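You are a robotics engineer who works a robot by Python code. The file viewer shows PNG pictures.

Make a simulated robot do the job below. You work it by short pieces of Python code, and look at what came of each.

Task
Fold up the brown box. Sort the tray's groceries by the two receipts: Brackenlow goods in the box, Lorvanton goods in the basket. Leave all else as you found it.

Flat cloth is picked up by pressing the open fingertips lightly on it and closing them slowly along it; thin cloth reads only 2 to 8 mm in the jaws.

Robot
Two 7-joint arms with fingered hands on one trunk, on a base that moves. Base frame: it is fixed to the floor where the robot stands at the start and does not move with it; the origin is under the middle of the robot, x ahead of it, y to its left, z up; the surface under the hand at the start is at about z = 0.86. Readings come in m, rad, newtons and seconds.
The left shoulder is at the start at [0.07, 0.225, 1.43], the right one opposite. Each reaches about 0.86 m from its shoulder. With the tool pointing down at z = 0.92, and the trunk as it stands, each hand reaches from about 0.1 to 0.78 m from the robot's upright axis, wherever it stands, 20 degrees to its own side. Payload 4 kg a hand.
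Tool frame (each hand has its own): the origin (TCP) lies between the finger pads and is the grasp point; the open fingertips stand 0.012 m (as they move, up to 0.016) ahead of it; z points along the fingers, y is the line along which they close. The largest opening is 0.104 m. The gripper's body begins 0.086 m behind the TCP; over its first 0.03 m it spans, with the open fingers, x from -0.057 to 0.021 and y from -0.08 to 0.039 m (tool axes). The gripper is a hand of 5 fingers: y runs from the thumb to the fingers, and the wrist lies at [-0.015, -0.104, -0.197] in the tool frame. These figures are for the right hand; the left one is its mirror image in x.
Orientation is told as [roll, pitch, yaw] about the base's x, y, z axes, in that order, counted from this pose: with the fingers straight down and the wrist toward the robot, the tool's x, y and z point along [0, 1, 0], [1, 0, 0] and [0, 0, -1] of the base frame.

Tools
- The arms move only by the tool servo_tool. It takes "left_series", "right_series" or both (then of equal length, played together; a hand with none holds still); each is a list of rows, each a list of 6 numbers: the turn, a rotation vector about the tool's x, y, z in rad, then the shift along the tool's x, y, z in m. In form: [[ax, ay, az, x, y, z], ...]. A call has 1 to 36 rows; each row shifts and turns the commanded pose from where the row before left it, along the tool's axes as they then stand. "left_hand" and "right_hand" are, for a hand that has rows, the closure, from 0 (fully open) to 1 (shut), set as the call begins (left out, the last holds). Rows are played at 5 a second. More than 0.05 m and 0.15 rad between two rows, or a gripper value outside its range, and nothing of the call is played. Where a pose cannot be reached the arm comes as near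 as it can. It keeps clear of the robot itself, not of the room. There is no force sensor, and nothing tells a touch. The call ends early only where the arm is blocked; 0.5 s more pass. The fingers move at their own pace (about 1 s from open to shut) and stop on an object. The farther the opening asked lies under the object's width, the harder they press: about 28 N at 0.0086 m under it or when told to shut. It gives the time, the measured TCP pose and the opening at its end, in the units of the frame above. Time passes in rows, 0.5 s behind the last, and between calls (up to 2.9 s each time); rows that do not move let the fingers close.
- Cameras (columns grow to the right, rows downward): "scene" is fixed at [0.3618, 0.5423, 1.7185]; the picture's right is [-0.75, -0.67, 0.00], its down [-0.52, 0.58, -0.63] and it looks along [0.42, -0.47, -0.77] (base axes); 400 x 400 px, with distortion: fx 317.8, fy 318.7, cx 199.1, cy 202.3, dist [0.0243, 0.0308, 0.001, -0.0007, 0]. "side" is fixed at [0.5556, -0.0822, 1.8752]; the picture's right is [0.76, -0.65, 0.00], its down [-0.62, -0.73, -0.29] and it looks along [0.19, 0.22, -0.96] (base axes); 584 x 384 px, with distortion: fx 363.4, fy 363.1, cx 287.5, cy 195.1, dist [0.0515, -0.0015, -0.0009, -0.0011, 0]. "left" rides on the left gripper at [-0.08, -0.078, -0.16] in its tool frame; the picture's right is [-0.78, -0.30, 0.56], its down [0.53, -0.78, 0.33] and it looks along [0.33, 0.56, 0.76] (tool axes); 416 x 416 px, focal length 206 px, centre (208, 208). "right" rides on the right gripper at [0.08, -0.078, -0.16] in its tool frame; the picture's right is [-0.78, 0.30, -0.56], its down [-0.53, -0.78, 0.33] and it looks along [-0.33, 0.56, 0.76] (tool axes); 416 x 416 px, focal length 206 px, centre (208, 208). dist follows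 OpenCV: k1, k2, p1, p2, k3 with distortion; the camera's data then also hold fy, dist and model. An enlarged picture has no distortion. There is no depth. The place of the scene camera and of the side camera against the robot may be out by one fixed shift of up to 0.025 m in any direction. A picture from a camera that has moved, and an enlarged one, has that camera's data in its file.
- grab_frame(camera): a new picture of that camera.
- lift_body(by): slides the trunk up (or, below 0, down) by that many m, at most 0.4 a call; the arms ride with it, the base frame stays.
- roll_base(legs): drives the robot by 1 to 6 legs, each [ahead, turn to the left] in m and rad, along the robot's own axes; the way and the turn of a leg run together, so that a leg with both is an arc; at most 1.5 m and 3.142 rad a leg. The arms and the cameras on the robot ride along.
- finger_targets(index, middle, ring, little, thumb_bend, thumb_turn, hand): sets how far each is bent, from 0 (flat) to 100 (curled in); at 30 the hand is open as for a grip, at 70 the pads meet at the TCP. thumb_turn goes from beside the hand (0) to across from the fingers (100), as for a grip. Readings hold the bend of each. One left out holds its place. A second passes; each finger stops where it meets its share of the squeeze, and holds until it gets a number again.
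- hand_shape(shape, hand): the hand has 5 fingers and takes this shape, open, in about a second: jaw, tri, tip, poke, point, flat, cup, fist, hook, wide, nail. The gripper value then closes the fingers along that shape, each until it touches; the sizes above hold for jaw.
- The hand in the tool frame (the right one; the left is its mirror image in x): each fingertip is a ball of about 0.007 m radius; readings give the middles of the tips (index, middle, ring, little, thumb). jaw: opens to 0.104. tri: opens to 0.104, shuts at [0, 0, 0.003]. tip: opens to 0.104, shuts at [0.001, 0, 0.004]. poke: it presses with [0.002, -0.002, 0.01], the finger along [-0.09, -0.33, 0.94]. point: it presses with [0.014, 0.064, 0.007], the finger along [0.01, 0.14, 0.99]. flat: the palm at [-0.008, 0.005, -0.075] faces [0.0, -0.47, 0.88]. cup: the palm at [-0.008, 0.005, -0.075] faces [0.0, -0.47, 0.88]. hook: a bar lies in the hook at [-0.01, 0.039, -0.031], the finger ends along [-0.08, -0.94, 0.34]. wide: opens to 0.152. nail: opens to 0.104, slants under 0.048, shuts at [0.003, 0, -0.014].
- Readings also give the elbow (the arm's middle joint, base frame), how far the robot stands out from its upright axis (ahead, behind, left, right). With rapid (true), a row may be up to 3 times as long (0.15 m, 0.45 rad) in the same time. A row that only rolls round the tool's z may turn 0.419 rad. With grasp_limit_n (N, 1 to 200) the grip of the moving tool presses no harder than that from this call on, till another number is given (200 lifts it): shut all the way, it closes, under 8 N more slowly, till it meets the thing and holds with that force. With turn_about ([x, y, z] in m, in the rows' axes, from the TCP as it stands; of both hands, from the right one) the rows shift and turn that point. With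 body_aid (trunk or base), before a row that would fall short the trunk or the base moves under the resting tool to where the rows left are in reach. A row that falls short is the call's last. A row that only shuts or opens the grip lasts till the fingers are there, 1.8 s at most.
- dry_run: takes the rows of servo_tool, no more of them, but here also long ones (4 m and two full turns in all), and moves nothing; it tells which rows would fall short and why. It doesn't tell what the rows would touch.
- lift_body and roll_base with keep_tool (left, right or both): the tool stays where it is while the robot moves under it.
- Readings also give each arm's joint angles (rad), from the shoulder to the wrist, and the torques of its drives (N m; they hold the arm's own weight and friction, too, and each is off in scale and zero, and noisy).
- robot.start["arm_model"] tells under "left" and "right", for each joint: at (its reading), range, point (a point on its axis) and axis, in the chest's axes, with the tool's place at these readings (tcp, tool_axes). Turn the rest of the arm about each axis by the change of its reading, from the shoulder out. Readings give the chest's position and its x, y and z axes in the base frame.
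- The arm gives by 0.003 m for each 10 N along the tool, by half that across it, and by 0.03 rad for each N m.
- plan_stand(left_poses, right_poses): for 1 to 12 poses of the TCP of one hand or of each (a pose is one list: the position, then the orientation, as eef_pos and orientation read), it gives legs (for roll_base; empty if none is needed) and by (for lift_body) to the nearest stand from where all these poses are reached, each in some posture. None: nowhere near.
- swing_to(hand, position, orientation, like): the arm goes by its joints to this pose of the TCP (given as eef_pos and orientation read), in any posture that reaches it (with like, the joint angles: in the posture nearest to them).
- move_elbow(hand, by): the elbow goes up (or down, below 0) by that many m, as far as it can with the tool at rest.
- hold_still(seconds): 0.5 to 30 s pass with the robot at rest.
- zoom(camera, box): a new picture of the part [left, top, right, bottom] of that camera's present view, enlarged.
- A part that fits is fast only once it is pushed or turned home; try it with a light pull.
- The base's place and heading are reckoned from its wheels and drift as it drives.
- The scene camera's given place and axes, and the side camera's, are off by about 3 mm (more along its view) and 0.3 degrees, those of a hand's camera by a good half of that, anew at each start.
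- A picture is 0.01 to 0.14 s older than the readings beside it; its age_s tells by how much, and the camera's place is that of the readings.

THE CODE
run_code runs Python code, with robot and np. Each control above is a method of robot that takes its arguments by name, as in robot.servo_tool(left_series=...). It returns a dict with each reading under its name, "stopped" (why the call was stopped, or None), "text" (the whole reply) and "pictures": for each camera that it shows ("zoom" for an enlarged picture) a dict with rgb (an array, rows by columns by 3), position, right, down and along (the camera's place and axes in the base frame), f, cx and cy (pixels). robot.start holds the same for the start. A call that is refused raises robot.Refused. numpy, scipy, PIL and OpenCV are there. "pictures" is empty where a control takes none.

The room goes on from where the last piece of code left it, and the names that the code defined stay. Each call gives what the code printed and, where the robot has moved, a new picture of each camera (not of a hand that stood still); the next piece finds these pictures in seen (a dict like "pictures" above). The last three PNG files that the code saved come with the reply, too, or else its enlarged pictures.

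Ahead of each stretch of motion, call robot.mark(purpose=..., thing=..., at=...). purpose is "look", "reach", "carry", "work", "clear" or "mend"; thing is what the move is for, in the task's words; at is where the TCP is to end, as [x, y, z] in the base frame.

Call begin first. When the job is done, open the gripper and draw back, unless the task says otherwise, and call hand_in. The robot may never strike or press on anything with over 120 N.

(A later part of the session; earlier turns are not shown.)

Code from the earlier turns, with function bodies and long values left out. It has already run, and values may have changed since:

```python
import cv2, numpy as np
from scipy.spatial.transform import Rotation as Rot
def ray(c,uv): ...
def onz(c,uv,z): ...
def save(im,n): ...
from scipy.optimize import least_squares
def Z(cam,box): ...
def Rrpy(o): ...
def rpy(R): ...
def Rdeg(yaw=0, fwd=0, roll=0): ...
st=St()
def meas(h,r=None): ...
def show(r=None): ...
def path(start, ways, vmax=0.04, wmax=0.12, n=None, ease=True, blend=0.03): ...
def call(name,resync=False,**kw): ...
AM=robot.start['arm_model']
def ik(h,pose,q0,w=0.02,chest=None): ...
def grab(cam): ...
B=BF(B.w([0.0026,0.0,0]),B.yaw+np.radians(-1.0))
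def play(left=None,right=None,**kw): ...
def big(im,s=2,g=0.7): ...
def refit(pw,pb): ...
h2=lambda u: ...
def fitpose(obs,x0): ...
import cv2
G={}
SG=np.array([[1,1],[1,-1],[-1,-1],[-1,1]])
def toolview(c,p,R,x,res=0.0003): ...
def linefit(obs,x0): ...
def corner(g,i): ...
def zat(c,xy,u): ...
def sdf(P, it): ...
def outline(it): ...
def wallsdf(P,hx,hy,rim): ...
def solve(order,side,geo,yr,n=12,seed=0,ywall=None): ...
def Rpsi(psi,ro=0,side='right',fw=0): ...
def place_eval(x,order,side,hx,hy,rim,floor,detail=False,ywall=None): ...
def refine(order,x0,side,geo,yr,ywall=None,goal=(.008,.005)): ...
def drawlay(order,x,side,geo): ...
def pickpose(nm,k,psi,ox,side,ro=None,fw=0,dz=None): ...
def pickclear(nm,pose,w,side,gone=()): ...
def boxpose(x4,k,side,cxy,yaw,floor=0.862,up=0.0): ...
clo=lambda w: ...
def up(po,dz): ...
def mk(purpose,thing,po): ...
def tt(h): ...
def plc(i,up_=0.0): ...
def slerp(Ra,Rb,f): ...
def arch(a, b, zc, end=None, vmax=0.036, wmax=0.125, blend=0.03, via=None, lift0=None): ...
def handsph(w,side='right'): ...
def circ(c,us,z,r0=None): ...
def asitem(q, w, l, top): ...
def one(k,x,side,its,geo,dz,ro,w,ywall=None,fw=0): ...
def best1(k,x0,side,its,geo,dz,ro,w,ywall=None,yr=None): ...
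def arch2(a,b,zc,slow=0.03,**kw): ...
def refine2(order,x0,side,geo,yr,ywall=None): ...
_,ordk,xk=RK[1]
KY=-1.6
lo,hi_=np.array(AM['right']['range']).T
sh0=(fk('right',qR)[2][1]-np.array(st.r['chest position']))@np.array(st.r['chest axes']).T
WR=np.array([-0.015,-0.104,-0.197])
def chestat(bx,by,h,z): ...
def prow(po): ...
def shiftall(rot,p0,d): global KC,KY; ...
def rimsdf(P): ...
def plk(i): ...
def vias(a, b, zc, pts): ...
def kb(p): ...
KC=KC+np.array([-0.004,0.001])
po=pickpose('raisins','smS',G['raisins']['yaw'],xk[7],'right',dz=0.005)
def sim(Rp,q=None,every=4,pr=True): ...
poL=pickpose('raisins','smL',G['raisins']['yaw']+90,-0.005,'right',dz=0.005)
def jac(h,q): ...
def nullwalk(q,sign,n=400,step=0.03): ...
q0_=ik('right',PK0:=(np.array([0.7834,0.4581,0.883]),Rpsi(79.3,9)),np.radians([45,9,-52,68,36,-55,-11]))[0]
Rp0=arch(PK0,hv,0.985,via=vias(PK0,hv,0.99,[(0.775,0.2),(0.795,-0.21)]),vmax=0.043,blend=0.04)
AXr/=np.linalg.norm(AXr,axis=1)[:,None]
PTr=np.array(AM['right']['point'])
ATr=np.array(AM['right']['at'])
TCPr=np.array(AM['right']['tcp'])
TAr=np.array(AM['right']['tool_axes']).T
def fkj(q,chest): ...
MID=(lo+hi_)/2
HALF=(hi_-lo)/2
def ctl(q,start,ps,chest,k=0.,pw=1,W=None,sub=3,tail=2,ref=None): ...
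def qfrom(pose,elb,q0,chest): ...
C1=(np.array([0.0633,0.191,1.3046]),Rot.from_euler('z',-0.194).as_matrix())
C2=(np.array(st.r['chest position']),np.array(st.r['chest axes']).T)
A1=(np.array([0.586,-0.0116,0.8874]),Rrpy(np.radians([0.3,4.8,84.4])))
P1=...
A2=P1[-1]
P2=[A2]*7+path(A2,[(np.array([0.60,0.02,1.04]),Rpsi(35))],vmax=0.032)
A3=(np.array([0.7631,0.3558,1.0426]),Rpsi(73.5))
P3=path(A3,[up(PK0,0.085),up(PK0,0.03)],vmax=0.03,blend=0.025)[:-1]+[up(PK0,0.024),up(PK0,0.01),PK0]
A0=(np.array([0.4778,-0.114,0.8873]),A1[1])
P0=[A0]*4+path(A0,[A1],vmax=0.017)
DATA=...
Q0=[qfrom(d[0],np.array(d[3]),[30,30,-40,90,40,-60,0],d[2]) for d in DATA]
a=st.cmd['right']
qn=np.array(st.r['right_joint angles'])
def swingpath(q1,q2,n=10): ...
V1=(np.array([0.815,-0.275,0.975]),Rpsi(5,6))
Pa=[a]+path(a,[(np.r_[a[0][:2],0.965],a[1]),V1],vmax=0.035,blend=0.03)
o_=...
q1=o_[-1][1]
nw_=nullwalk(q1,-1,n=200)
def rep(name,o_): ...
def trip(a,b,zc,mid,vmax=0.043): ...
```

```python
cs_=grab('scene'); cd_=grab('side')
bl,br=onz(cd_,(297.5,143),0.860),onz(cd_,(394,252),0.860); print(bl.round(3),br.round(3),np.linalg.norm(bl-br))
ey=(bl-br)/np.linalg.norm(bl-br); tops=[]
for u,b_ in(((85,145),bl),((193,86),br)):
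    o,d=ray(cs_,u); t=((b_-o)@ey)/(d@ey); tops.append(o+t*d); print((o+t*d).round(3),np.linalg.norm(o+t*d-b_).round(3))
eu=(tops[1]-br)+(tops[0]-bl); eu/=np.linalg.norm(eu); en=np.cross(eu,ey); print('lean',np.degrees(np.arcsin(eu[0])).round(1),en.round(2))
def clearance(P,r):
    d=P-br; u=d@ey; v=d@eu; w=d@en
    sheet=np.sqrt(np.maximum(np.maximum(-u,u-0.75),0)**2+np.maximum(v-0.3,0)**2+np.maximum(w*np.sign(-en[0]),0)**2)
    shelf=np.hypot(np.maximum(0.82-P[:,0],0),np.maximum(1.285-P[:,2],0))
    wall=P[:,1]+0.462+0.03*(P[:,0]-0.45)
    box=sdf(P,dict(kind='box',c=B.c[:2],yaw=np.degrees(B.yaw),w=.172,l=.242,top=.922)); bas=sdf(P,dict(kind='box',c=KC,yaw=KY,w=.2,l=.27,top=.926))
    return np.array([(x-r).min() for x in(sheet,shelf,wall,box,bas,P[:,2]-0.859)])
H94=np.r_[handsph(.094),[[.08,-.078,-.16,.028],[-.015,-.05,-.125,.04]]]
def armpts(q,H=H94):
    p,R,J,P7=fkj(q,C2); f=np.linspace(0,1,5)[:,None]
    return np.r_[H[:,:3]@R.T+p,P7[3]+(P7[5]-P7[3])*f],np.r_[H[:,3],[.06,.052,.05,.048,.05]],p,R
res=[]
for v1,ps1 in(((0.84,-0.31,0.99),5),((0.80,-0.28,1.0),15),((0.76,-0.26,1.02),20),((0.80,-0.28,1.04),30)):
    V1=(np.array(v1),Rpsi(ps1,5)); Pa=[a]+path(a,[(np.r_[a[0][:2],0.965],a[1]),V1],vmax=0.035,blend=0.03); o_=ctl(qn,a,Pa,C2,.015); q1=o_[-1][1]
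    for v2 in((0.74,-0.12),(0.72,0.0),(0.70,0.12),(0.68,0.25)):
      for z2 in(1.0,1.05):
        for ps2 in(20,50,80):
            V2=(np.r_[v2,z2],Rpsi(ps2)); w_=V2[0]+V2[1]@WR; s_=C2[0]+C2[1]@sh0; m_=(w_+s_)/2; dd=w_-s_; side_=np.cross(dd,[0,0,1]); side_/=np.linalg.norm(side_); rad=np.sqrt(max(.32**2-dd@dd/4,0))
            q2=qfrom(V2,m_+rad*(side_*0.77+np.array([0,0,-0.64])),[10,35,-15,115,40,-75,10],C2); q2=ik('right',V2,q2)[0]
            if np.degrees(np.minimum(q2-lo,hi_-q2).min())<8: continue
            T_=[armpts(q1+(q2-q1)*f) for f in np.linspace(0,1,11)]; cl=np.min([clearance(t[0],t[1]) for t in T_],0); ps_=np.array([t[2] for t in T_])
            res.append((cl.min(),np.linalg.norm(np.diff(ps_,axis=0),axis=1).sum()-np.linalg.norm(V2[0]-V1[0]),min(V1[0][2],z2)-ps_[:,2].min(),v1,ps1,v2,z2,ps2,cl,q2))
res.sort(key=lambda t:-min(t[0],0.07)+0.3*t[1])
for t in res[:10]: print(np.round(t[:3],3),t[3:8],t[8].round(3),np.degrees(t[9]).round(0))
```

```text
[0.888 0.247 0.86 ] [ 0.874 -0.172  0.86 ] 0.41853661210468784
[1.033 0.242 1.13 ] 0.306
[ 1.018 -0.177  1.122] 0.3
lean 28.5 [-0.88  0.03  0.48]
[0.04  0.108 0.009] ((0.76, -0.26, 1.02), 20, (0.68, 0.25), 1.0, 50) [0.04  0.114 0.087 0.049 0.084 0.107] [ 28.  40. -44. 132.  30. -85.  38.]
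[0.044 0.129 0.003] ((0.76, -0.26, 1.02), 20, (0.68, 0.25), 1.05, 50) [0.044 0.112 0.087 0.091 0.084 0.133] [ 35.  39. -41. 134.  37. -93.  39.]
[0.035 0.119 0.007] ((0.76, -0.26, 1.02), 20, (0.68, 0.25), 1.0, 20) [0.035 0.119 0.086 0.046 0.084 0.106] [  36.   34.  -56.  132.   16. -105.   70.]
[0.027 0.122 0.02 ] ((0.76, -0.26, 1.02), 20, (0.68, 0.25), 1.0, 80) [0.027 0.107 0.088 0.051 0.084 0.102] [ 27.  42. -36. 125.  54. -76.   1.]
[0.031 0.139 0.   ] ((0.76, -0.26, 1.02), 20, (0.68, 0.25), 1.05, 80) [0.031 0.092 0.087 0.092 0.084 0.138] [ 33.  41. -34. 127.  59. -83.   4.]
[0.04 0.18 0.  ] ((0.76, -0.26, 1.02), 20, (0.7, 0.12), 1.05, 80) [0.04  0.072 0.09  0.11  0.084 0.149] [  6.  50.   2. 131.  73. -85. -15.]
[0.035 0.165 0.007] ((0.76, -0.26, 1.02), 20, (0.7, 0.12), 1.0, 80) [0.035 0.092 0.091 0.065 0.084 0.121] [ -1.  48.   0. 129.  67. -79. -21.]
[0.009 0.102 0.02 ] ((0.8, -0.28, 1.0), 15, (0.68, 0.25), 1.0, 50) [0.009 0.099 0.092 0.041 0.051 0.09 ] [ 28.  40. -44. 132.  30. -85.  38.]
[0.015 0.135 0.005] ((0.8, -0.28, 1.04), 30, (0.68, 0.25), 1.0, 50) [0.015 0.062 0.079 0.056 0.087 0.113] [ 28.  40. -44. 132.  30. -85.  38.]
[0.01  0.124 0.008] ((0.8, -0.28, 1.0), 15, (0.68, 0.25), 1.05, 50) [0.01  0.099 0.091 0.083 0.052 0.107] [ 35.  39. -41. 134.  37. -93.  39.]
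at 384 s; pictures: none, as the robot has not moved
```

```python
def leg(a,b,zc,xm,g=1.0,vmax=0.043,hover=None,dirn=1):
    # tray <-> basket; the turn is spread along the way with exponent g (counted from the tray end)
    t,k_=(a,b) if dirn>0 else (b,a)
    pts=[(min(xm,max(t[0][0],xm-0.04)),0.2),(xm,-0.02),(min(xm,k_[0][0]-0.02),-0.205)] if t[0][0]>0.6 else [(xm-0.08,0.17),(xm,-0.02),(min(xm,k_[0][0]-0.02),-0.205)]
    P=[t[0][:2]]+[np.array(p) for p in pts]+[k_[0][:2]]; s=np.cumsum([np.linalg.norm(q-p) for p,q in zip(P[:-1],P[1:])]); s=(s/s[-1])**g
    v=[(np.r_[p,zc],slerp(t[1],k_[1],f)) for p,f in zip(P[1:-1],s[:-1])]
    if dirn<0: v=v[::-1]
    if hover is not None: return [a]+arch(a,(np.r_[b[0][:2],hover],b[1]),zc,via=v,vmax=vmax,blend=0.035)
    return [a]+arch2(a,b,zc,via=v,vmax=vmax,blend=0.035)
def rep(name,o_,pr=True):
    Qs=np.array([o[1] for o in o_]); E=np.array([o[2] for o in o_]); m=np.degrees(np.minimum(Qs-lo,hi_-Qs).min(0))
    cl=np.min([clearance(*[x[-5:] for x in armpts(q)[:2]]) for q in Qs[::2]],0); ch=np.min([clearance(*[x[:-5] for x in armpts(q)[:2]]) for q in Qs[::2]],0)
    if pr: print('  %-14s'%name,'err %.3f'%max(o[0] for o in o_),'margin %.0f j%d'%(m.min(),m.argmin()+1),'q2max %.0f'%np.degrees(Qs[:,1].max()),'elbow z %.2f..%.2f'%(E[:,2].min(),E[:,2].max()),'arm: shelf %.3f wall %.3f box %.3f'%tuple(cl[1:4]),'hand sheet %.3f'%ch[0],'end',np.degrees(Qs[-1]).round(0))
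    return Qs[-1]
PK_={'raisins':po,'sliced olives':pickpose('sliced olives','can',15,-.0025,'right'),'cherry gelatin':pickpose('cherry gelatin','bigL',G['cherry gelatin']['yaw']+90,-.0086,'right'),'oregano':pickpose('oregano','jar',60,-.0026,'right')}
V2=(np.array([0.68,0.25,1.03]),Rpsi(40))
for eb in([0.62,-0.08,1.07],[0.56,-0.04,1.03]):
  q2=ik('right',V2,qfrom(V2,np.array(eb),[30,38,-44,132,30,-90,45],C2))[0]; print(np.degrees(q2).round(0),fkj(q2,C2)[3][3].round(3))
  for k in(0,.02):
    print(' k',k); q=rep('to raisins',ctl(q2,V2,path(V2,[up(po,0.08),po],vmax=0.035),C2,k)); prev=None
    for i,(nm,zc) in enumerate((('raisins',.96),('sliced olives',.985),('cherry gelatin',.968),('oregano',.995)),1):
        if prev is not None: q=rep('reach '+nm[:6],ctl(q,prev,leg(prev,PK_[nm],0.96,0.83,dirn=-1),C2,k))
        prev=plk(i); q=rep('carry '+nm[:6],ctl(q,PK_[nm],leg(PK_[nm],prev,zc,0.83),C2,k))
```

```text
[ 29.  34. -40. 134.  25. -99.  44.] [ 0.616 -0.094  1.066]
 k 0
  to raisins     err 0.000 margin 7 j6 q2max 30 elbow z 1.05..1.08 arm: shelf 0.172 wall 0.334 box 0.066 hand sheet 0.109 end [ 40. -12. -55.  62. -11. -94.  86.]
  carry raisin   err 0.000 margin 6 j6 q2max 80 elbow z 1.04..1.25 arm: shelf 0.081 wall 0.085 box 0.060 hand sheet 0.030 end [ -8.  72. -10.  68.  68. -31.  18.]
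  reach sliced   err 0.001 margin 14 j1 q2max 87 elbow z 1.07..1.28 arm: shelf 0.077 wall 0.080 box 0.088 hand sheet -0.006 end [ 41.  15. -49.  80.   5. -82.  52.]
  carry sliced   err 0.000 margin 8 j6 q2max 63 elbow z 1.07..1.16 arm: shelf 0.061 wall 0.120 box 0.088 hand sheet -0.006 end [ -7.  58.   7.  85.  21. -84.  76.]
  reach cherry   err 0.000 margin 24 j4 q2max 63 elbow z 1.08..1.15 arm: shelf 0.079 wall 0.115 box 0.112 hand sheet 0.007 end [ 49.  12. -49.  56.  54. -53. -36.]
  carry cherry   err 0.052 margin 0 j1 q2max 112 elbow z 1.10..1.40 arm: shelf 0.043 wall 0.098 box 0.121 hand sheet 0.007 end [-66. 105.   3.  62.  45.   7.  77.]
  reach oregan   err 0.052 margin 0 j1 q2max 111 elbow z 1.02..1.39 arm: shelf 0.051 wall 0.101 box 0.042 hand sheet 0.030 end [ 28.  17. -76. 121.  -4. -94.  41.]
  carry oregan   err 0.000 margin 5 j6 q2max 68 elbow z 1.02..1.19 arm: shelf 0.046 wall 0.114 box 0.042 hand sheet 0.043 end [ -4.  63.   6.  71.  24. -86.  73.]
 k 0.02
  to raisins     err 0.000 margin 7 j6 q2max 30 elbow z 1.05..1.08 arm: shelf 0.172 wall 0.334 box 0.066 hand sheet 0.109 end [ 39. -12. -54.  62. -13. -94.  86.]
  carry raisin   err 0.000 margin 6 j6 q2max 72 elbow z 1.03..1.21 arm: shelf 0.088 wall 0.092 box 0.054 hand sheet 0.030 end [ -9.  65.   2.  68.  62. -38.  12.]
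  reach sliced   err 0.000 margin 22 j6 q2max 72 elbow z 1.06..1.21 arm: shelf 0.085 wall 0.092 box 0.078 hand sheet -0.006 end [ 39.  13. -45.  80.   2. -82.  49.]
  carry sliced   err 0.000 margin 7 j6 q2max 54 elbow z 1.06..1.12 arm: shelf 0.061 wall 0.147 box 0.078 hand sheet -0.006 end [ -5.  49.  15.  85.  12. -86.  66.]
  reach cherry   err 0.000 margin 21 j6 q2max 52 elbow z 1.07..1.11 arm: shelf 0.079 wall 0.147 box 0.096 hand sheet 0.007 end [ 48.  11. -45.  56.  52. -54. -38.]
  carry cherry   err 0.000 margin 17 j1 q2max 77 elbow z 1.09..1.24 arm: shelf 0.070 wall 0.084 box 0.114 hand sheet 0.007 end [-15.  67.   7.  61.  71. -35. -10.]
  reach oregan   err 0.000 margin 12 j4 q2max 72 elbow z 0.99..1.21 arm: shelf 0.085 wall 0.088 box 0.013 hand sheet 0.030 end [ 17.  13. -66. 121. -11. -93.  28.]
  carry oregan   err 0.000 margin 5 j6 q2max 50 elbow z 0.99..1.10 arm: shelf 0.046 wall 0.178 box 0.013 hand sheet 0.043 end [  4.  46.  26.  71.  -1. -90.  54.]
[  19.   21.  -28.  134.   16. -105.   28.] [ 0.56  -0.051  1.016]
 k 0
  to raisins     err 0.000 margin 6 j2 q2max 18 elbow z 1.01..1.06 arm: shelf 0.172 wall 0.372 box 0.031 hand sheet 0.109 end [ 34. -17. -43.  62. -25. -91.  79.]
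  carry raisin   err 0.000 margin 6 j2 q2max 56 elbow z 1.01..1.13 arm: shelf 0.088 wall 0.134 box 0.026 hand sheet 0.030 end [ -4.  51.  20.  68.  49. -50.   0.]
  reach sliced   err 0.000 margin 21 j6 q2max 55 elbow z 1.03..1.12 arm: shelf 0.085 wall 0.131 box 0.051 hand sheet -0.006 end [ 34.   8. -36.  80.  -5. -82.  42.]
  carry sliced   err 0.000 margin 6 j6 q2max 44 elbow z 1.03..1.07 arm: shelf 0.061 wall 0.193 box 0.052 hand sheet -0.006 end [ -0.  40.  23.  85.   2. -87.  56.]
  reach cherry   err 0.000 margin 19 j6 q2max 43 elbow z 1.04..1.10 arm: shelf 0.079 wall 0.189 box 0.074 hand sheet 0.007 end [ 46.   8. -38.  56.  47. -57. -40.]
  carry cherry   err 0.000 margin 27 j4 q2max 61 elbow z 1.07..1.16 arm: shelf 0.070 wall 0.098 box 0.091 hand sheet 0.007 end [ -9.  57.  21.  61.  59. -45. -18.]
  reach oregan   err 0.000 margin 12 j4 q2max 61 elbow z 0.98..1.15 arm: shelf 0.085 wall 0.098 box 0.013 hand sheet 0.030 end [ 11.  10. -61. 121. -14. -91.  22.]
  carry oregan   err 0.000 margin 6 j6 q2max 44 elbow z 0.98..1.08 arm: shelf 0.046 wall 0.178 box 0.012 hand sheet 0.043 end [  8.  41.  32.  71.  -9. -90.  48.]
 k 0.02
  to raisins     err 0.000 margin 6 j2 q2max 18 elbow z 1.01..1.06 arm: shelf 0.172 wall 0.371 box 0.032 hand sheet 0.109 end [ 34. -17. -43.  62. -25. -91.  79.]
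  carry raisin   err 0.000 margin 6 j2 q2max 55 elbow z 1.01..1.12 arm: shelf 0.088 wall 0.135 box 0.025 hand sheet 0.030 end [ -4.  51.  20.  68.  49. -50.  -0.]
  reach sliced   err 0.000 margin 21 j6 q2max 55 elbow z 1.03..1.12 arm: shelf 0.085 wall 0.132 box 0.052 hand sheet -0.006 end [ 35.   9. -36.  80.  -5. -82.  43.]
  carry sliced   err 0.000 margin 6 j6 q2max 44 elbow z 1.03..1.07 arm: shelf 0.061 wall 0.193 box 0.053 hand sheet -0.006 end [  0.  40.  23.  85.   1. -87.  56.]
  reach cherry   err 0.000 margin 19 j6 q2max 42 elbow z 1.04..1.10 arm: shelf 0.079 wall 0.192 box 0.075 hand sheet 0.007 end [ 46.   9. -39.  56.  48. -57. -40.]
  carry cherry   err 0.000 margin 27 j1 q2max 64 elbow z 1.07..1.17 arm: shelf 0.070 wall 0.098 box 0.098 hand sheet 0.007 end [-11.  59.  18.  61.  62. -42. -16.]
  reach oregan   err 0.000 margin 12 j4 q2max 63 elbow z 0.99..1.17 arm: shelf 0.085 wall 0.098 box 0.011 hand sheet 0.030 end [ 13.  11. -63. 121. -13. -92.  24.]
  carry oregan   err 0.000 margin 6 j6 q2max 46 elbow z 0.99..1.09 arm: shelf 0.046 wall 0.178 box 0.011 hand sheet 0.043 end [  7.  42.  30.  71.  -6. -90.  50.]
at 384 s; pictures: none, as the robot has not moved
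```

```python
V1=(np.array([0.745,-0.25,1.02]),Rpsi(20,5)); V2=(np.array([0.68,0.26,1.03]),Rpsi(35))
a=st.cmd['right']; qn=np.array(st.r['right_joint angles'])
Pa=[a]+path(a,[(np.r_[a[0][:2],0.965],a[1]),V1],vmax=0.035,blend=0.03)
for k in(0,.02): o_=ctl(qn,a,Pa,C2,k); q1=rep('lift out',o_)
q2=ik('right',V2,qfrom(V2,np.array([0.595,-0.06,1.045]),[30,38,-44,132,30,-90,45],C2))[0]; print(np.degrees(q2).round(0),fkj(q2,C2)[3][3].round(3))
T_=[armpts(q1+(q2-q1)*f) for f in np.linspace(0,1,21)]; print(np.min([clearance(t[0],t[1]) for t in T_],0).round(3),np.array([t[2] for t in T_[::2]]).round(3).tolist())
r=play(None,Pa,dry=True)
if 'every row is in reach' in r['text']:
    mk('clear','cocoa pudding',V1)
    r=play(None,Pa,rh=clo(0.094)); print(np.degrees(r['right_joint angles']).round(0))
    z3=grab('right'); save(big(z3['rgb'],2,0.8),'a_3.png')
    zb=Z('side',[385,215,545,375]); save(big(zb['rgb'],2,0.7),'a_1.png')
```

```text
lift out       err 0.000 margin 7 j7 q2max 126 elbow z 1.25..1.45 arm: shelf 0.067 wall 0.035 box 0.334 hand sheet 0.130 end [ 37. 126. -86. 115. -61.   4. 155.]
  lift out       err 0.000 margin 7 j7 q2max 126 elbow z 1.25..1.45 arm: shelf 0.067 wall 0.035 box 0.334 hand sheet 0.130 end [ 36. 126. -86. 115. -55.   4. 150.]
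[  27.   26.  -38.  133.   18. -104.   42.] [ 0.597 -0.061  1.042]
[0.052 0.127 0.089 0.065 0.083 0.12 ] [[0.745, -0.25, 1.02], [0.799, -0.16, 1.01], [0.836, -0.075, 1.011], [0.859, -0.002, 1.017], [0.868, 0.059, 1.025], [0.865, 0.109, 1.029], [0.849, 0.15, 1.028], [0.822, 0.186, 1.025], [0.783, 0.216, 1.021], [0.734, 0.242, 1.022], [0.68, 0.26, 1.03]]
every row is in reach
right fingertips at the last pose, as now bent (base frame): [[0.786, -0.227, 1.018], [0.792, -0.243, 1.019], [0.798, -0.258, 1.025], [0.8, -0.273, 1.039], [0.7, -0.265, 1.019]]
t 387.1 stopped None base [0.2379, 0.1572, 0.475] chest z 1.3026
left [0.4036 0.6042 1.0476] [  0.   -0.1 -21.8] err mm [-0.1 -0.4  0.2] deg [ 0.1 -0.   0. ] open 0.0551 bend [48.0, 49.0, 49.0, 49.0, 50.0, 100.0] elbow [0.0086, 0.6644, 1.2998]
right [ 0.7417 -0.2498  1.0243] [-5.  -0.1 20.1] err mm [-3.3  0.2  4.3] deg [-0.  -0.1  0.1] open 0.0959 bend [33.0, 34.0, 34.0, 34.0, 33.0, 97.0] elbow [0.4359, -0.3008, 1.4526]
[ 35. 127. -85. 116. -48.   3. 144.]
at 387 s; pictures: scene, right, side, a_3.png, a_1.png
```

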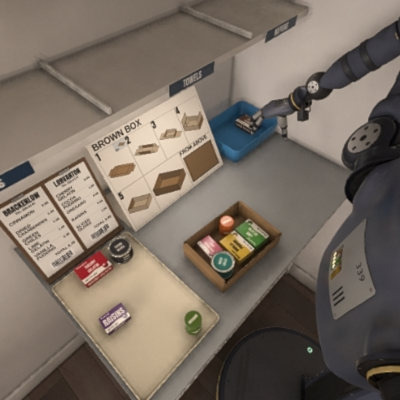

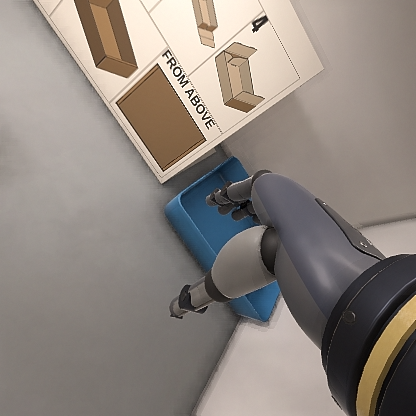

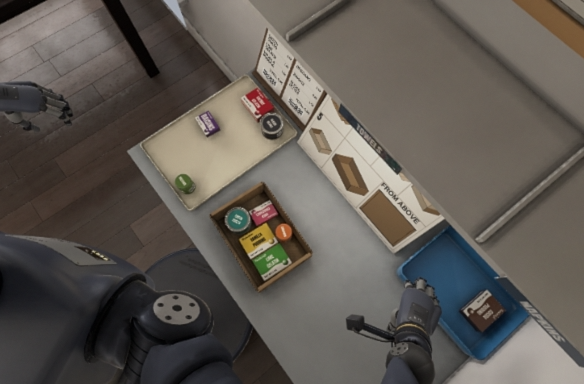

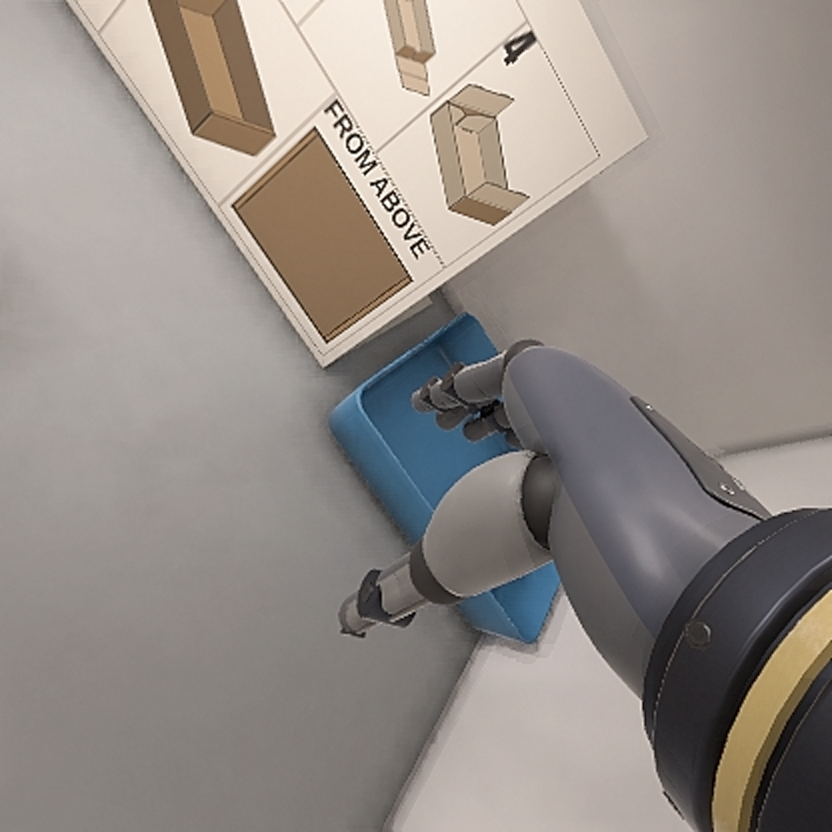

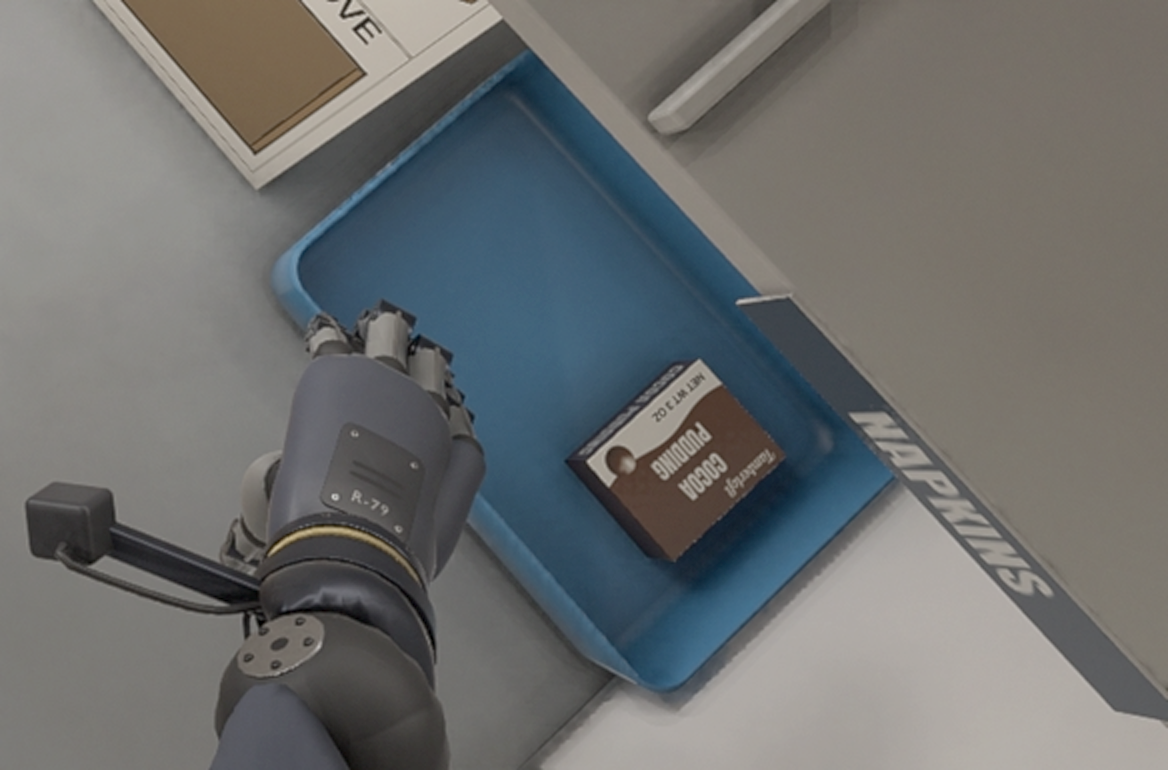

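```python
cocoa_k=np.array([kb(onz(zb,h2(u),0.893)) for u in[(586,459),(701,359),(785,458),(673,561)]]); print(cocoa_k.round(4),cocoa_k.mean(0))
q1=np.array(st.r['right_joint angles'])
T_=[armpts(q1+(q2-q1)*f) for f in np.linspace(0,1,21)]; cl=np.min([clearance(t[0],t[1]) for t in T_],0); print(cl.round(3))
if cl.min()>0.04:
    mk('reach','raisins',po)
    r=call('swing_to',resync=True,hand='right',position=[float(v) for v in V2[0]],orientation=[float(v) for v in rpy(V2[1])],like=[float(v) for v in q2])
    print(r['text'][:200]); show(); print(np.degrees(r['right_joint angles']).round(0))
    z3=Z('right',[60,90,260,290]); save(big(z3['rgb'],2,0.8),'a_3.png')
```

```text
[[-0.0283 -0.0404]
 [ 0.0565 -0.0429]
 [ 0.0536 -0.1045]
 [-0.0297 -0.103 ]] [ 0.013  -0.0727]
[0.051 0.127 0.09  0.065 0.087 0.119]
t: 391.0
left_eef_pos: [0.4035, 0.6044, 1.0476]
left_orientation: [-0.002, -0.002, -0.381]
left_opening: 0.0551
left_shape: jaw
left_bend: [48.0, 49.0, 49.0, 49.0, 50.0, 100.0]
left_fingertips: [[-0.0
t 391.0 stopped None base [0.2379, 0.1572, 0.475] chest z 1.3027
left [0.4035 0.6044 1.0476] [ -0.1  -0.1 -21.8] err mm [0. 0. 0.] deg [0. 0. 0.] open 0.0551 bend [48.0, 49.0, 49.0, 49.0, 50.0, 100.0] elbow [0.0086, 0.6644, 1.2998]
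right [0.6809 0.2602 1.0318] [ 0.2 -0.3 35. ] err mm [0. 0. 0.] deg [0. 0. 0.] open 0.0959 bend [33.0, 34.0, 34.0, 34.0, 33.0, 97.0] elbow [0.6049, -0.0656, 1.0504]
[  28.   28.  -39.  133.   19. -104.   45.]
at 391 s; pictures: scene, right, side, a_3.png
```

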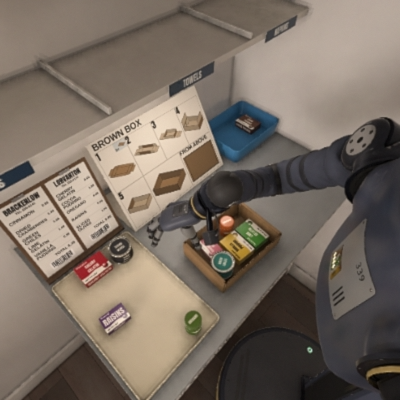

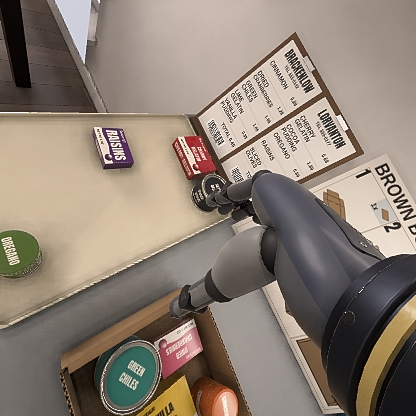

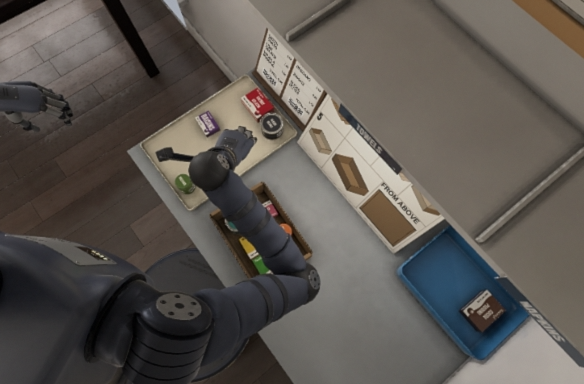

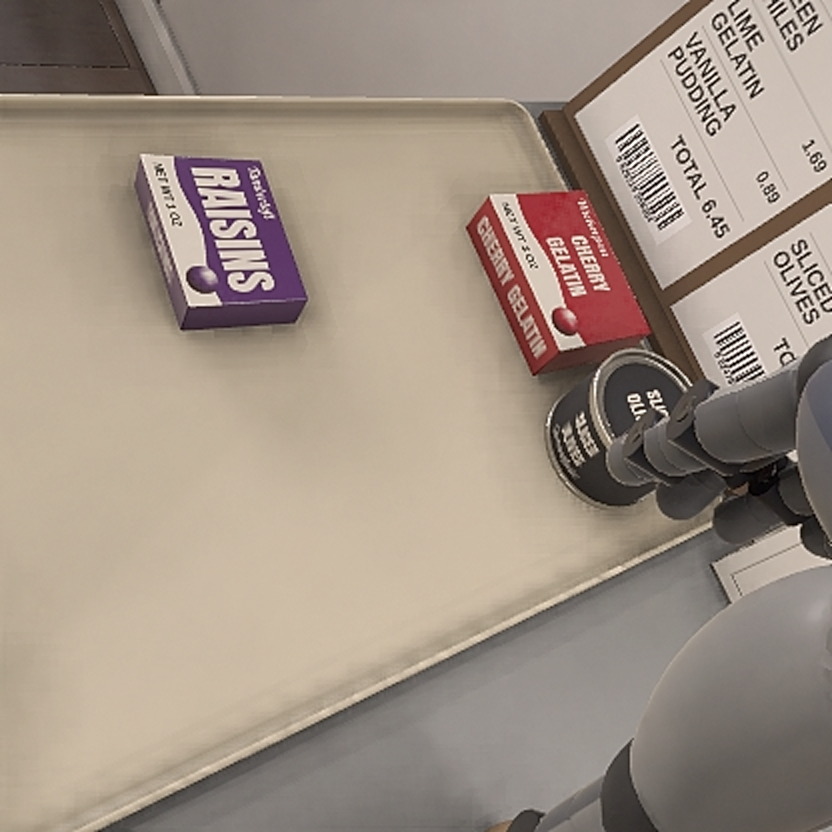

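```python
g=G['raisins']; c1,t1=refit([onz(z3,h2(u),0.884) for u in[(258,160),(307,297),(187,306),(139,153)]],SG*[.0225,.033]); print(g['c'],g['yaw'])
a=st.cmd['right']; qn=np.array(st.r['right_joint angles'])
Rp=path(a,[up(po,0.07),up(po,0.028)],vmax=0.035,blend=0.03)[:-1]+[up(po,0.022),up(po,0.009),po]; print(len(Rp),np.round([p[0] for p in Rp],3).tolist())
for k in(0,.02): rep('to raisins',ctl(qn,a,Rp,C2,k))
r=play(None,Rp,dry=True)
if 'every row is in reach' in r['text'] and np.linalg.norm(c1-g['c'])<0.004:
    mk('reach','raisins',po)
    r=play(None,Rp,rh=clo(0.068)); print(tt('right'),np.degrees(r['right_joint angles']).round(0))
    z3=Z('right',[86,130,286,330]); save(big(z3['rgb'],2,0.8),'a_3.png')
```

```text
res mm [[0.1, 0.7], [-0.6, -0.9], [0.6, -0.0], [-0.1, 0.2]] c [0.7173 0.4599] yaw -8.41
[0.7171 0.4613] -8.578368723832705
12 [[0.684, 0.276, 1.026], [0.689, 0.304, 1.014], [0.694, 0.332, 1.003], [0.699, 0.36, 0.991], [0.704, 0.389, 0.98], [0.709, 0.417, 0.969], [0.714, 0.445, 0.957], [0.717, 0.462, 0.938], [0.718, 0.465, 0.918], [0.718, 0.465, 0.901], [0.718, 0.465, 0.888], [0.718, 0.465, 0.879]]
  to raisins     err 0.000 margin 8 j6 q2max 25 elbow z 1.04..1.07 arm: shelf 0.177 wall 0.358 box 0.057 hand sheet 0.109 end [ 38. -13. -52.  62. -14. -94.  85.]
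  to raisins     err 0.000 margin 8 j6 q2max 25 elbow z 1.04..1.07 arm: shelf 0.177 wall 0.358 box 0.057 hand sheet 0.109 end [ 38. -13. -51.  62. -15. -93.  84.]
every row is in reach
right fingertips at the last pose, as now bent (base frame): [[0.771, 0.462, 0.872], [0.768, 0.445, 0.872], [0.766, 0.429, 0.876], [0.763, 0.414, 0.893], [0.662, 0.472, 0.873]]
t 393.8 stopped None base [0.2379, 0.1572, 0.475] chest z 1.303
left [0.4035 0.6045 1.0476] [  0.   -0.1 -21.8] err mm [0.  0.1 0. ] deg [ 0.1 -0.   0. ] open 0.0551 bend [48.0, 49.0, 49.0, 49.0, 50.0, 100.0] elbow [0.0086, 0.6644, 1.2998]
right [0.7168 0.4645 0.876 ] [-0.3  0.2 -8.5] err mm [-0.9 -0.7 -3. ] deg [-0.3  0.2  0. ] open 0.0682 bend [44.0, 44.0, 44.0, 46.0, 44.0, 99.0] elbow [0.6022, 0.1583, 1.1003]
[[ 0.006   0.0411  0.0042]
 [-0.0104  0.0415  0.0038]
 [-0.0271  0.0415  0.0004]
 [-0.0417  0.0397 -0.0117]
 [ 0.0012 -0.0421  0.0034]] [ 50.  -6. -74.  62.  10. -94.  99.]
at 394 s; pictures: scene, right, side, a_3.png
```

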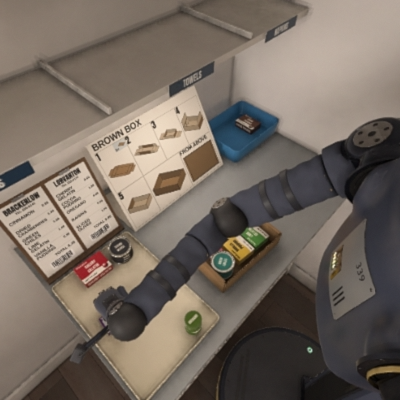

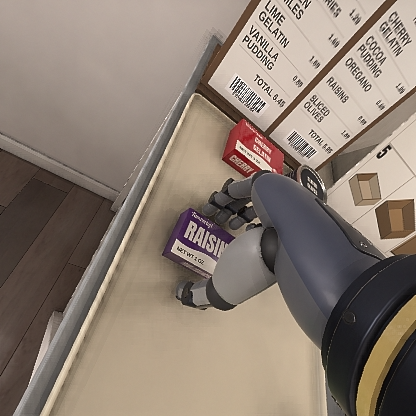

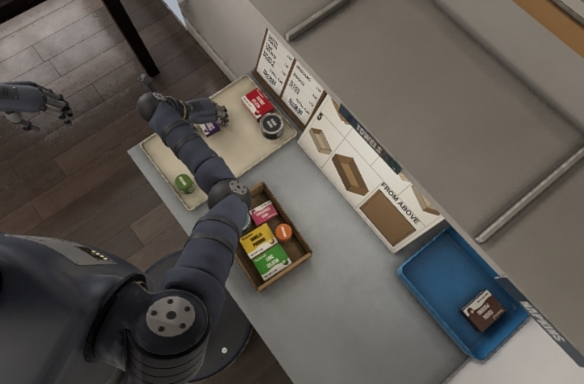

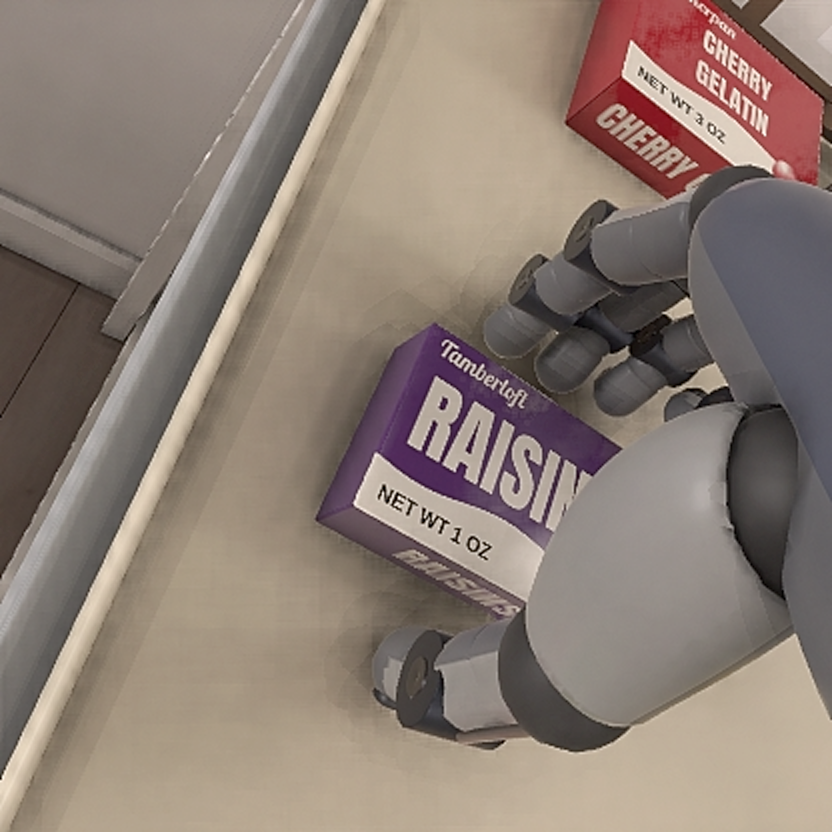

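```python
DATA.append((a,Rp,C2,[0.6049,-0.0656,1.0504],[0.6022,0.1583,1.1003])); Q0.append(qn)
def ctl(q,start,ps,chest,k=0.,pw=1,W=None,sub=3,tail=2,ref=None,lim=None):
    out=[]; prev=start
    for po in list(ps)+[ps[-1]]*tail:
        for s_ in range(1,sub+1):
            g=(prev[0]+(po[0]-prev[0])*s_/sub,slerp(prev[1],po[1],s_/sub))
            for it in range(2):
                p,R,J,P7=fkj(q,chest); e=np.r_[g[0]-p,cv2.Rodrigues(g[1]@R.T)[0].ravel()]
                Jp=J.T@np.linalg.inv(J@J.T+1e-5*np.eye(6)); dq=Jp@e
                if it==0:
                    u=(q-MID)/HALF; gr=-np.sign(u)*np.abs(u)**pw*k
                    if lim: gr=gr+lim[1]*(np.maximum(lo+lim[0]-q,0)-np.maximum(q-hi_+lim[0],0))
                    dq=dq+(np.eye(7)-Jp@J)@gr/sub
                q=np.clip(q+dq,lo,hi_)
        p,R,J,P7=fkj(q,chest); out.append((np.linalg.norm(p-po[0]),q.copy(),P7[3],P7[5])); prev=po
    return out
for k,lim in[(0,None),(.01,(.35,.3)),(.01,(.35,1)),(.01,(.5,.3)),(.01,(.5,1)),(0,(.6,.3)),(0,(.7,.3)),(0,(.25,2))]:
    print(k,lim,[((ctl(q,d[0],d[1],d[2],k,lim=lim)[-1][2]-d[4])*1000).round(0)[1:].tolist() for q,d in zip(Q0,DATA)])
a=st.cmd['right']; qn=np.array(st.r['right_joint angles'])
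def plk(i): return boxpose(xk[4*i:4*i+4],ordk[i],'right',KC,KY,floor=0.865)
for xm,zc in((0.83,0.955),(0.80,0.955),(0.845,0.95)):
    P=leg(a,plk(1),zc,xm,hover=0.95); print(xm,zc,len(P))
    for k,lim in((0,None),(.02,None),(.01,(.5,.5))): rep('carry',ctl(qn,a,P,C2,k,lim=lim))
```

```text
0 None [[-1.0, 1.0], [2.0, -7.0], [-2.0, 1.0], [-0.0, 3.0], [-56.0, -113.0], [4.0, -38.0]]
0.01 (0.35, 0.3) [[-2.0, 2.0], [-1.0, 2.0], [-5.0, 4.0], [-1.0, 3.0], [-51.0, -137.0], [3.0, -35.0]]
0.01 (0.35, 1) [[-2.0, 2.0], [-1.0, 2.0], [-5.0, 4.0], [-1.0, 3.0], [-47.0, -149.0], [0.0, -29.0]]
0.01 (0.5, 0.3) [[-2.0, 2.0], [-2.0, 3.0], [-5.0, 4.0], [-1.0, 3.0], [-45.0, -157.0], [2.0, -32.0]]
0.01 (0.5, 1) [[-2.0, 2.0], [-3.0, 6.0], [-5.0, 4.0], [-1.0, 3.0], [-36.0, -175.0], [-2.0, -17.0]]
0 (0.6, 0.3) [[-2.0, 2.0], [-9.0, 24.0], [-3.0, 2.0], [-1.0, 4.0], [-41.0, -165.0], [0.0, -29.0]]
0 (0.7, 0.3) [[-12.0, 12.0], [-24.0, 89.0], [-11.0, 10.0], [-3.0, 10.0], [-5.0, 1.0], [-0.0, -25.0]]
0 (0.25, 2) [[-1.0, 1.0], [2.0, -7.0], [-2.0, 1.0], [-0.0, 3.0], [-54.0, -125.0], [1.0, -31.0]]
0.83 0.955 24
  carry          err 0.000 margin 8 j6 q2max 105 elbow z 1.10..1.37 arm: shelf 0.061 wall 0.098 box 0.120 hand sheet 0.028 end [  9.  92. -42.  77.  81. -24.  27.]
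  carry          err 0.000 margin 8 j6 q2max 106 elbow z 1.10..1.38 arm: shelf 0.059 wall 0.101 box 0.117 hand sheet 0.028 end [ -3.  92. -30.  77.  82. -23.  28.]
  carry          err 0.000 margin 9 j6 q2max 104 elbow z 1.10..1.36 arm: shelf 0.063 wall 0.093 box 0.121 hand sheet 0.028 end [ 26.  91. -57.  77.  81. -25.  27.]
0.8 0.955 24
  carry          err 0.000 margin 6 j6 q2max 108 elbow z 1.10..1.39 arm: shelf 0.052 wall 0.097 box 0.119 hand sheet 0.043 end [-24.  96. -14.  77.  85. -20.  29.]
  carry          err 0.000 margin 6 j6 q2max 118 elbow z 1.09..1.39 arm: shelf 0.030 wall 0.101 box 0.113 hand sheet 0.043 end [-48. 118. -22.  77.  71.   6.  72.]
  carry          err 0.000 margin 7 j6 q2max 107 elbow z 1.10..1.37 arm: shelf 0.062 wall 0.090 box 0.121 hand sheet 0.043 end [ 17.  91. -49.  77.  81. -24.  27.]
0.845 0.95 23
  carry          err 0.000 margin 9 j6 q2max 102 elbow z 1.10..1.36 arm: shelf 0.064 wall 0.098 box 0.120 hand sheet 0.012 end [ 17.  91. -48.  77.  81. -24.  27.]
  carry          err 0.000 margin 9 j6 q2max 103 elbow z 1.10..1.36 arm: shelf 0.063 wall 0.101 box 0.118 hand sheet 0.012 end [  7.  92. -40.  77.  81. -24.  27.]
  carry          err 0.000 margin 10 j6 q2max 102 elbow z 1.10..1.35 arm: shelf 0.064 wall 0.094 box 0.121 hand sheet 0.012 end [ 28.  91. -59.  77.  81. -25.  27.]
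at 394 s; pictures: none, as the robot has not moved
```

```python
def ctlw(q,start,ps,chest,c=1.,k=0.,sub=3,tail=2,mode=0,m0=0.5):
    out=[]; prev=start
    for po in list(ps)+[ps[-1]]*tail:
        for s_ in range(1,sub+1):
            g=(prev[0]+(po[0]-prev[0])*s_/sub,slerp(prev[1],po[1],s_/sub))
            for it in range(2):
                p,R,J,P7=fkj(q,chest); e=np.r_[g[0]-p,cv2.Rodrigues(g[1]@R.T)[0].ravel()]
                d0=J.T@np.linalg.solve(J@J.T+1e-5*np.eye(6),e)
                if mode==0:
                    dH=(hi_-lo)**2*(2*q-hi_-lo)/(4*((hi_-q)**2*(q-lo)**2+1e-6)); w=1+c*np.abs(dH)*(dH*d0>0)
                else:
                    dist=np.where(d0>0,hi_-q,q-lo); w=1/np.clip(dist/m0,0.02,1)**c
                Wi=1/w; Jp=(Wi[:,None]*J.T)@np.linalg.inv((J*Wi)@J.T+1e-6*np.eye(6)); dq=Jp@e
                if it==0 and k: dq=dq+(np.eye(7)-Jp@J)@(-(q-MID)/HALF*k)/sub
                q=np.clip(q+dq,lo,hi_)
        p,R,J,P7=fkj(q,chest); out.append((np.linalg.norm(p-po[0]),q.copy(),P7[3],P7[5])); prev=po
    return out
for kw in[dict(c=.3),dict(c=1),dict(c=1,k=.01),dict(c=3),dict(mode=1,c=1,m0=.5),dict(mode=1,c=2,m0=.5),dict(mode=1,c=2,m0=.8,k=.005)]:
    print(kw,[((ctlw(q,d[0],d[1],d[2],**kw)[-1][2]-d[4])*1000).round(0)[1:].tolist() for q,d in zip(Q0,DATA)])
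for q_,e_ in nullwalk(qn,-1,n=60)[::6]: print(np.degrees(q_).round(0),e_.round(3))
```

```text
{'c': 0.3} [[-2.0, 2.0], [-7.0, 16.0], [-8.0, 7.0], [-1.0, 4.0], [-4.0, 1.0], [1.0, -29.0]]
{'c': 1} [[-5.0, 4.0], [-19.0, 60.0], [-17.0, 17.0], [-3.0, 7.0], [-5.0, 1.0], [-2.0, -16.0]]
{'c': 1, 'k': 0.01} [[-8.0, 7.0], [-22.0, 78.0], [-22.0, 22.0], [-3.0, 9.0], [-5.0, 1.0], [-2.0, -10.0]]
{'c': 3} [[-8.0, 8.0], [-26.0, 101.0], [-28.0, 30.0], [-4.0, 12.0], [-8.0, -0.0], [-2.0, -1.0]]
{'mode': 1, 'c': 1, 'm0': 0.5} [[-1.0, 1.0], [2.0, -7.0], [-2.0, 1.0], [-0.0, 3.0], [-54.0, -124.0], [3.0, -36.0]]
{'mode': 1, 'c': 2, 'm0': 0.5} [[-1.0, 1.0], [2.0, -6.0], [-2.0, 1.0], [-0.0, 3.0], [-52.0, -132.0], [1.0, -32.0]]
{'mode': 1, 'c': 2, 'm0': 0.8, 'k': 0.005} [[-2.0, 2.0], [-10.0, 27.0], [-7.0, 6.0], [-2.0, 6.0], [-44.0, -157.0], [-2.0, -15.0]]
[ 50.  -7. -73.  62.   9. -94.  98.] [0.601 0.157 1.098]
[ 46.  -8. -67.  62.   2. -95.  94.] [0.587 0.157 1.085]
[ 43. -10. -61.  62.  -4. -95.  91.] [0.572 0.158 1.074]
[ 40. -11. -55.  62. -11. -94.  87.] [0.555 0.161 1.065]
[ 37. -14. -49.  62. -17. -93.  83.] [0.538 0.165 1.057]
[ 34. -16. -44.  62. -24. -92.  79.] [0.52  0.17  1.052]
[ 31. -19. -38.  62. -30. -90.  75.] [0.502 0.177 1.049]
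[ 29. -22. -32.  62. -37. -88.  72.] [0.484 0.184 1.048]
at 394 s; pictures: none, as the robot has not moved
```

```python
C2_=C2
MODELS={'mn':lambda q,a,P:ctl(q,a,P,C2,0.008),'wl':lambda q,a,P:ctlw(q,a,P,C2,c=0.4)}
def leg0(a,b,zc,xm,g=1.0,hover=None,dirn=1):
    P=leg(a,b,zc,xm,g=g,hover=hover,dirn=dirn); return P
for dzc in(0.075,0.11):
    C2=(C2_[0]+[0,0,dzc],C2_[1]); a_=up(meas('right'),dzc)
    for mn,f in MODELS.items():
        print(dzc,mn); prev=plk(1); q=rep('carry raisins',f(qn,a_,leg(a_,prev,0.955,0.83)))
        for i,(nm,zc) in enumerate((('sliced olives',.985),('cherry gelatin',.965),('oregano',.995)),2):
            q=rep('reach '+nm[:6],f(q,prev,leg(prev,PK_[nm],0.955,0.83,dirn=-1)))
            prev=plk(i); q=rep('carry '+nm[:6],f(q,PK_[nm],leg(PK_[nm],prev,zc,0.83)))
C2=C2_
```

```text
0.075 mn
  carry raisins  err 0.000 margin 16 j2 q2max 95 elbow z 1.16..1.39 arm: shelf 0.061 wall 0.104 box 0.176 hand sheet 0.028 end [ 23.  72. -61.  55.  85. -14.  15.]
  reach sliced   err 0.000 margin 33 j4 q2max 95 elbow z 1.16..1.39 arm: shelf 0.066 wall 0.104 box 0.148 hand sheet -0.006 end [ 46.  17. -68.  69.  12. -70.  66.]
  carry sliced   err 0.000 margin 21 j6 q2max 86 elbow z 1.16..1.35 arm: shelf 0.049 wall 0.113 box 0.148 hand sheet -0.006 end [ 15.  72. -46.  74.  36. -65.  99.]
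  reach cherry   err 0.000 margin 33 j2 q2max 84 elbow z 1.19..1.34 arm: shelf 0.067 wall 0.114 box 0.156 hand sheet 0.007 end [ 53.  10. -67.  39.  74. -37. -45.]
  carry cherry   err 0.575 margin 0 j1 q2max 147 elbow z 1.16..1.58 arm: shelf -0.011 wall 0.104 box 0.156 hand sheet 0.007 end [ -15.   50.   28.   76.  164.   45. -172.]
  reach oregan   err 0.211 margin 0 j5 q2max 55 elbow z 1.05..1.20 arm: shelf 0.032 wall 0.132 box 0.113 hand sheet 0.063 end [  -4.    5.  -50.  111.  157.   72. -168.]
  carry oregan   err 0.002 margin 0 j5 q2max 34 elbow z 1.05..1.12 arm: shelf 0.046 wall 0.178 box 0.094 hand sheet 0.043 end [  14.   32.   39.   60.  158.   77. -134.]
0.075 wl
  carry raisins  err 0.000 margin 16 j2 q2max 95 elbow z 1.16..1.39 arm: shelf 0.061 wall 0.104 box 0.180 hand sheet 0.028 end [ 26.  72. -65.  55.  87. -13.  15.]
  reach sliced   err 0.000 margin 33 j4 q2max 95 elbow z 1.17..1.39 arm: shelf 0.066 wall 0.103 box 0.151 hand sheet -0.006 end [ 49.  18. -73.  69.  15. -69.  69.]
  carry sliced   err 0.000 margin 23 j6 q2max 87 elbow z 1.17..1.35 arm: shelf 0.046 wall 0.115 box 0.151 hand sheet -0.006 end [ 24.  74. -60.  74.  40. -62. 102.]
  reach cherry   err 0.000 margin 33 j4 q2max 85 elbow z 1.20..1.34 arm: shelf 0.064 wall 0.116 box 0.158 hand sheet 0.007 end [ 55.  10. -74.  39.  80. -34. -44.]
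  carry cherry   err 0.000 margin 33 j2 q2max 97 elbow z 1.20..1.40 arm: shelf 0.058 wall 0.098 box 0.158 hand sheet 0.007 end [  9.  70. -38.  47. 100. -18. -23.]
  reach oregan   err 0.000 margin 22 j4 q2max 96 elbow z 1.09..1.40 arm: shelf 0.070 wall 0.098 box 0.107 hand sheet 0.027 end [ 24.  18. -79. 111. -10. -82.  44.]
  carry oregan   err 0.000 margin 18 j6 q2max 75 elbow z 1.09..1.29 arm: shelf 0.046 wall 0.110 box 0.107 hand sheet 0.043 end [  4.  62. -14.  60.  28. -75.  80.]
0.11 mn
  carry raisins  err 0.000 margin 16 j2 q2max 90 elbow z 1.18..1.40 arm: shelf 0.061 wall 0.108 box 0.180 hand sheet 0.029 end [ 27.  66. -68.  45. 104. -11.  -3.]
  reach sliced   err 0.000 margin 38 j4 q2max 90 elbow z 1.19..1.40 arm: shelf 0.060 wall 0.108 box 0.156 hand sheet -0.006 end [ 46.  15. -72.  62.  11. -64.  69.]
  carry sliced   err 0.000 margin 26 j6 q2max 82 elbow z 1.19..1.36 arm: shelf 0.045 wall 0.120 box 0.156 hand sheet -0.006 end [ 18.  68. -51.  68.  35. -61. 100.]
  reach cherry   err 0.000 margin 23 j4 q2max 80 elbow z 1.22..1.35 arm: shelf 0.060 wall 0.122 box 0.165 hand sheet 0.007 end [ 54.   3. -69.  25.  86. -32. -59.]
  carry cherry   err 0.000 margin 23 j4 q2max 92 elbow z 1.22..1.41 arm: shelf 0.056 wall 0.098 box 0.165 hand sheet 0.007 end [ 16.  63. -44.  35. 115. -17. -40.]
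  reach oregan   err 0.000 margin 27 j4 q2max 91 elbow z 1.11..1.40 arm: shelf 0.066 wall 0.098 box 0.130 hand sheet 0.027 end [ 18.  17. -76. 105. -14. -75.  43.]
  carry oregan   err 0.000 margin 23 j4 q2max 66 elbow z 1.11..1.28 arm: shelf 0.046 wall 0.124 box 0.130 hand sheet 0.043 end [  7.  56. -11.  52.  21. -71.  77.]
0.11 wl
  carry raisins  err 0.000 margin 16 j2 q2max 90 elbow z 1.19..1.40 arm: shelf 0.061 wall 0.108 box 0.180 hand sheet 0.029 end [ 28.  66. -69.  45. 105. -10.  -3.]
  reach sliced   err 0.000 margin 38 j4 q2max 90 elbow z 1.20..1.40 arm: shelf 0.060 wall 0.108 box 0.158 hand sheet -0.006 end [ 47.  16. -74.  62.  13. -64.  71.]
  carry sliced   err 0.000 margin 27 j6 q2max 83 elbow z 1.20..1.36 arm: shelf 0.043 wall 0.121 box 0.158 hand sheet -0.006 end [ 23.  69. -59.  68.  37. -60. 102.]
  reach cherry   err 0.000 margin 23 j4 q2max 81 elbow z 1.23..1.35 arm: shelf 0.056 wall 0.124 box 0.165 hand sheet 0.007 end [ 54.   4. -72.  25.  89. -32. -59.]
  carry cherry   err 0.000 margin 23 j4 q2max 92 elbow z 1.23..1.41 arm: shelf 0.051 wall 0.098 box 0.165 hand sheet 0.007 end [ 17.  64. -47.  35. 117. -17. -41.]
  reach oregan   err 0.000 margin 27 j4 q2max 90 elbow z 1.11..1.40 arm: shelf 0.065 wall 0.098 box 0.133 hand sheet 0.027 end [ 20.  18. -78. 105. -13. -76.  44.]
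  carry oregan   err 0.000 margin 23 j4 q2max 68 elbow z 1.11..1.29 arm: shelf 0.045 wall 0.122 box 0.133 hand sheet 0.043 end [  8.  57. -13.  52.  23. -71.  78.]
at 394 s; pictures: none, as the robot has not moved
```

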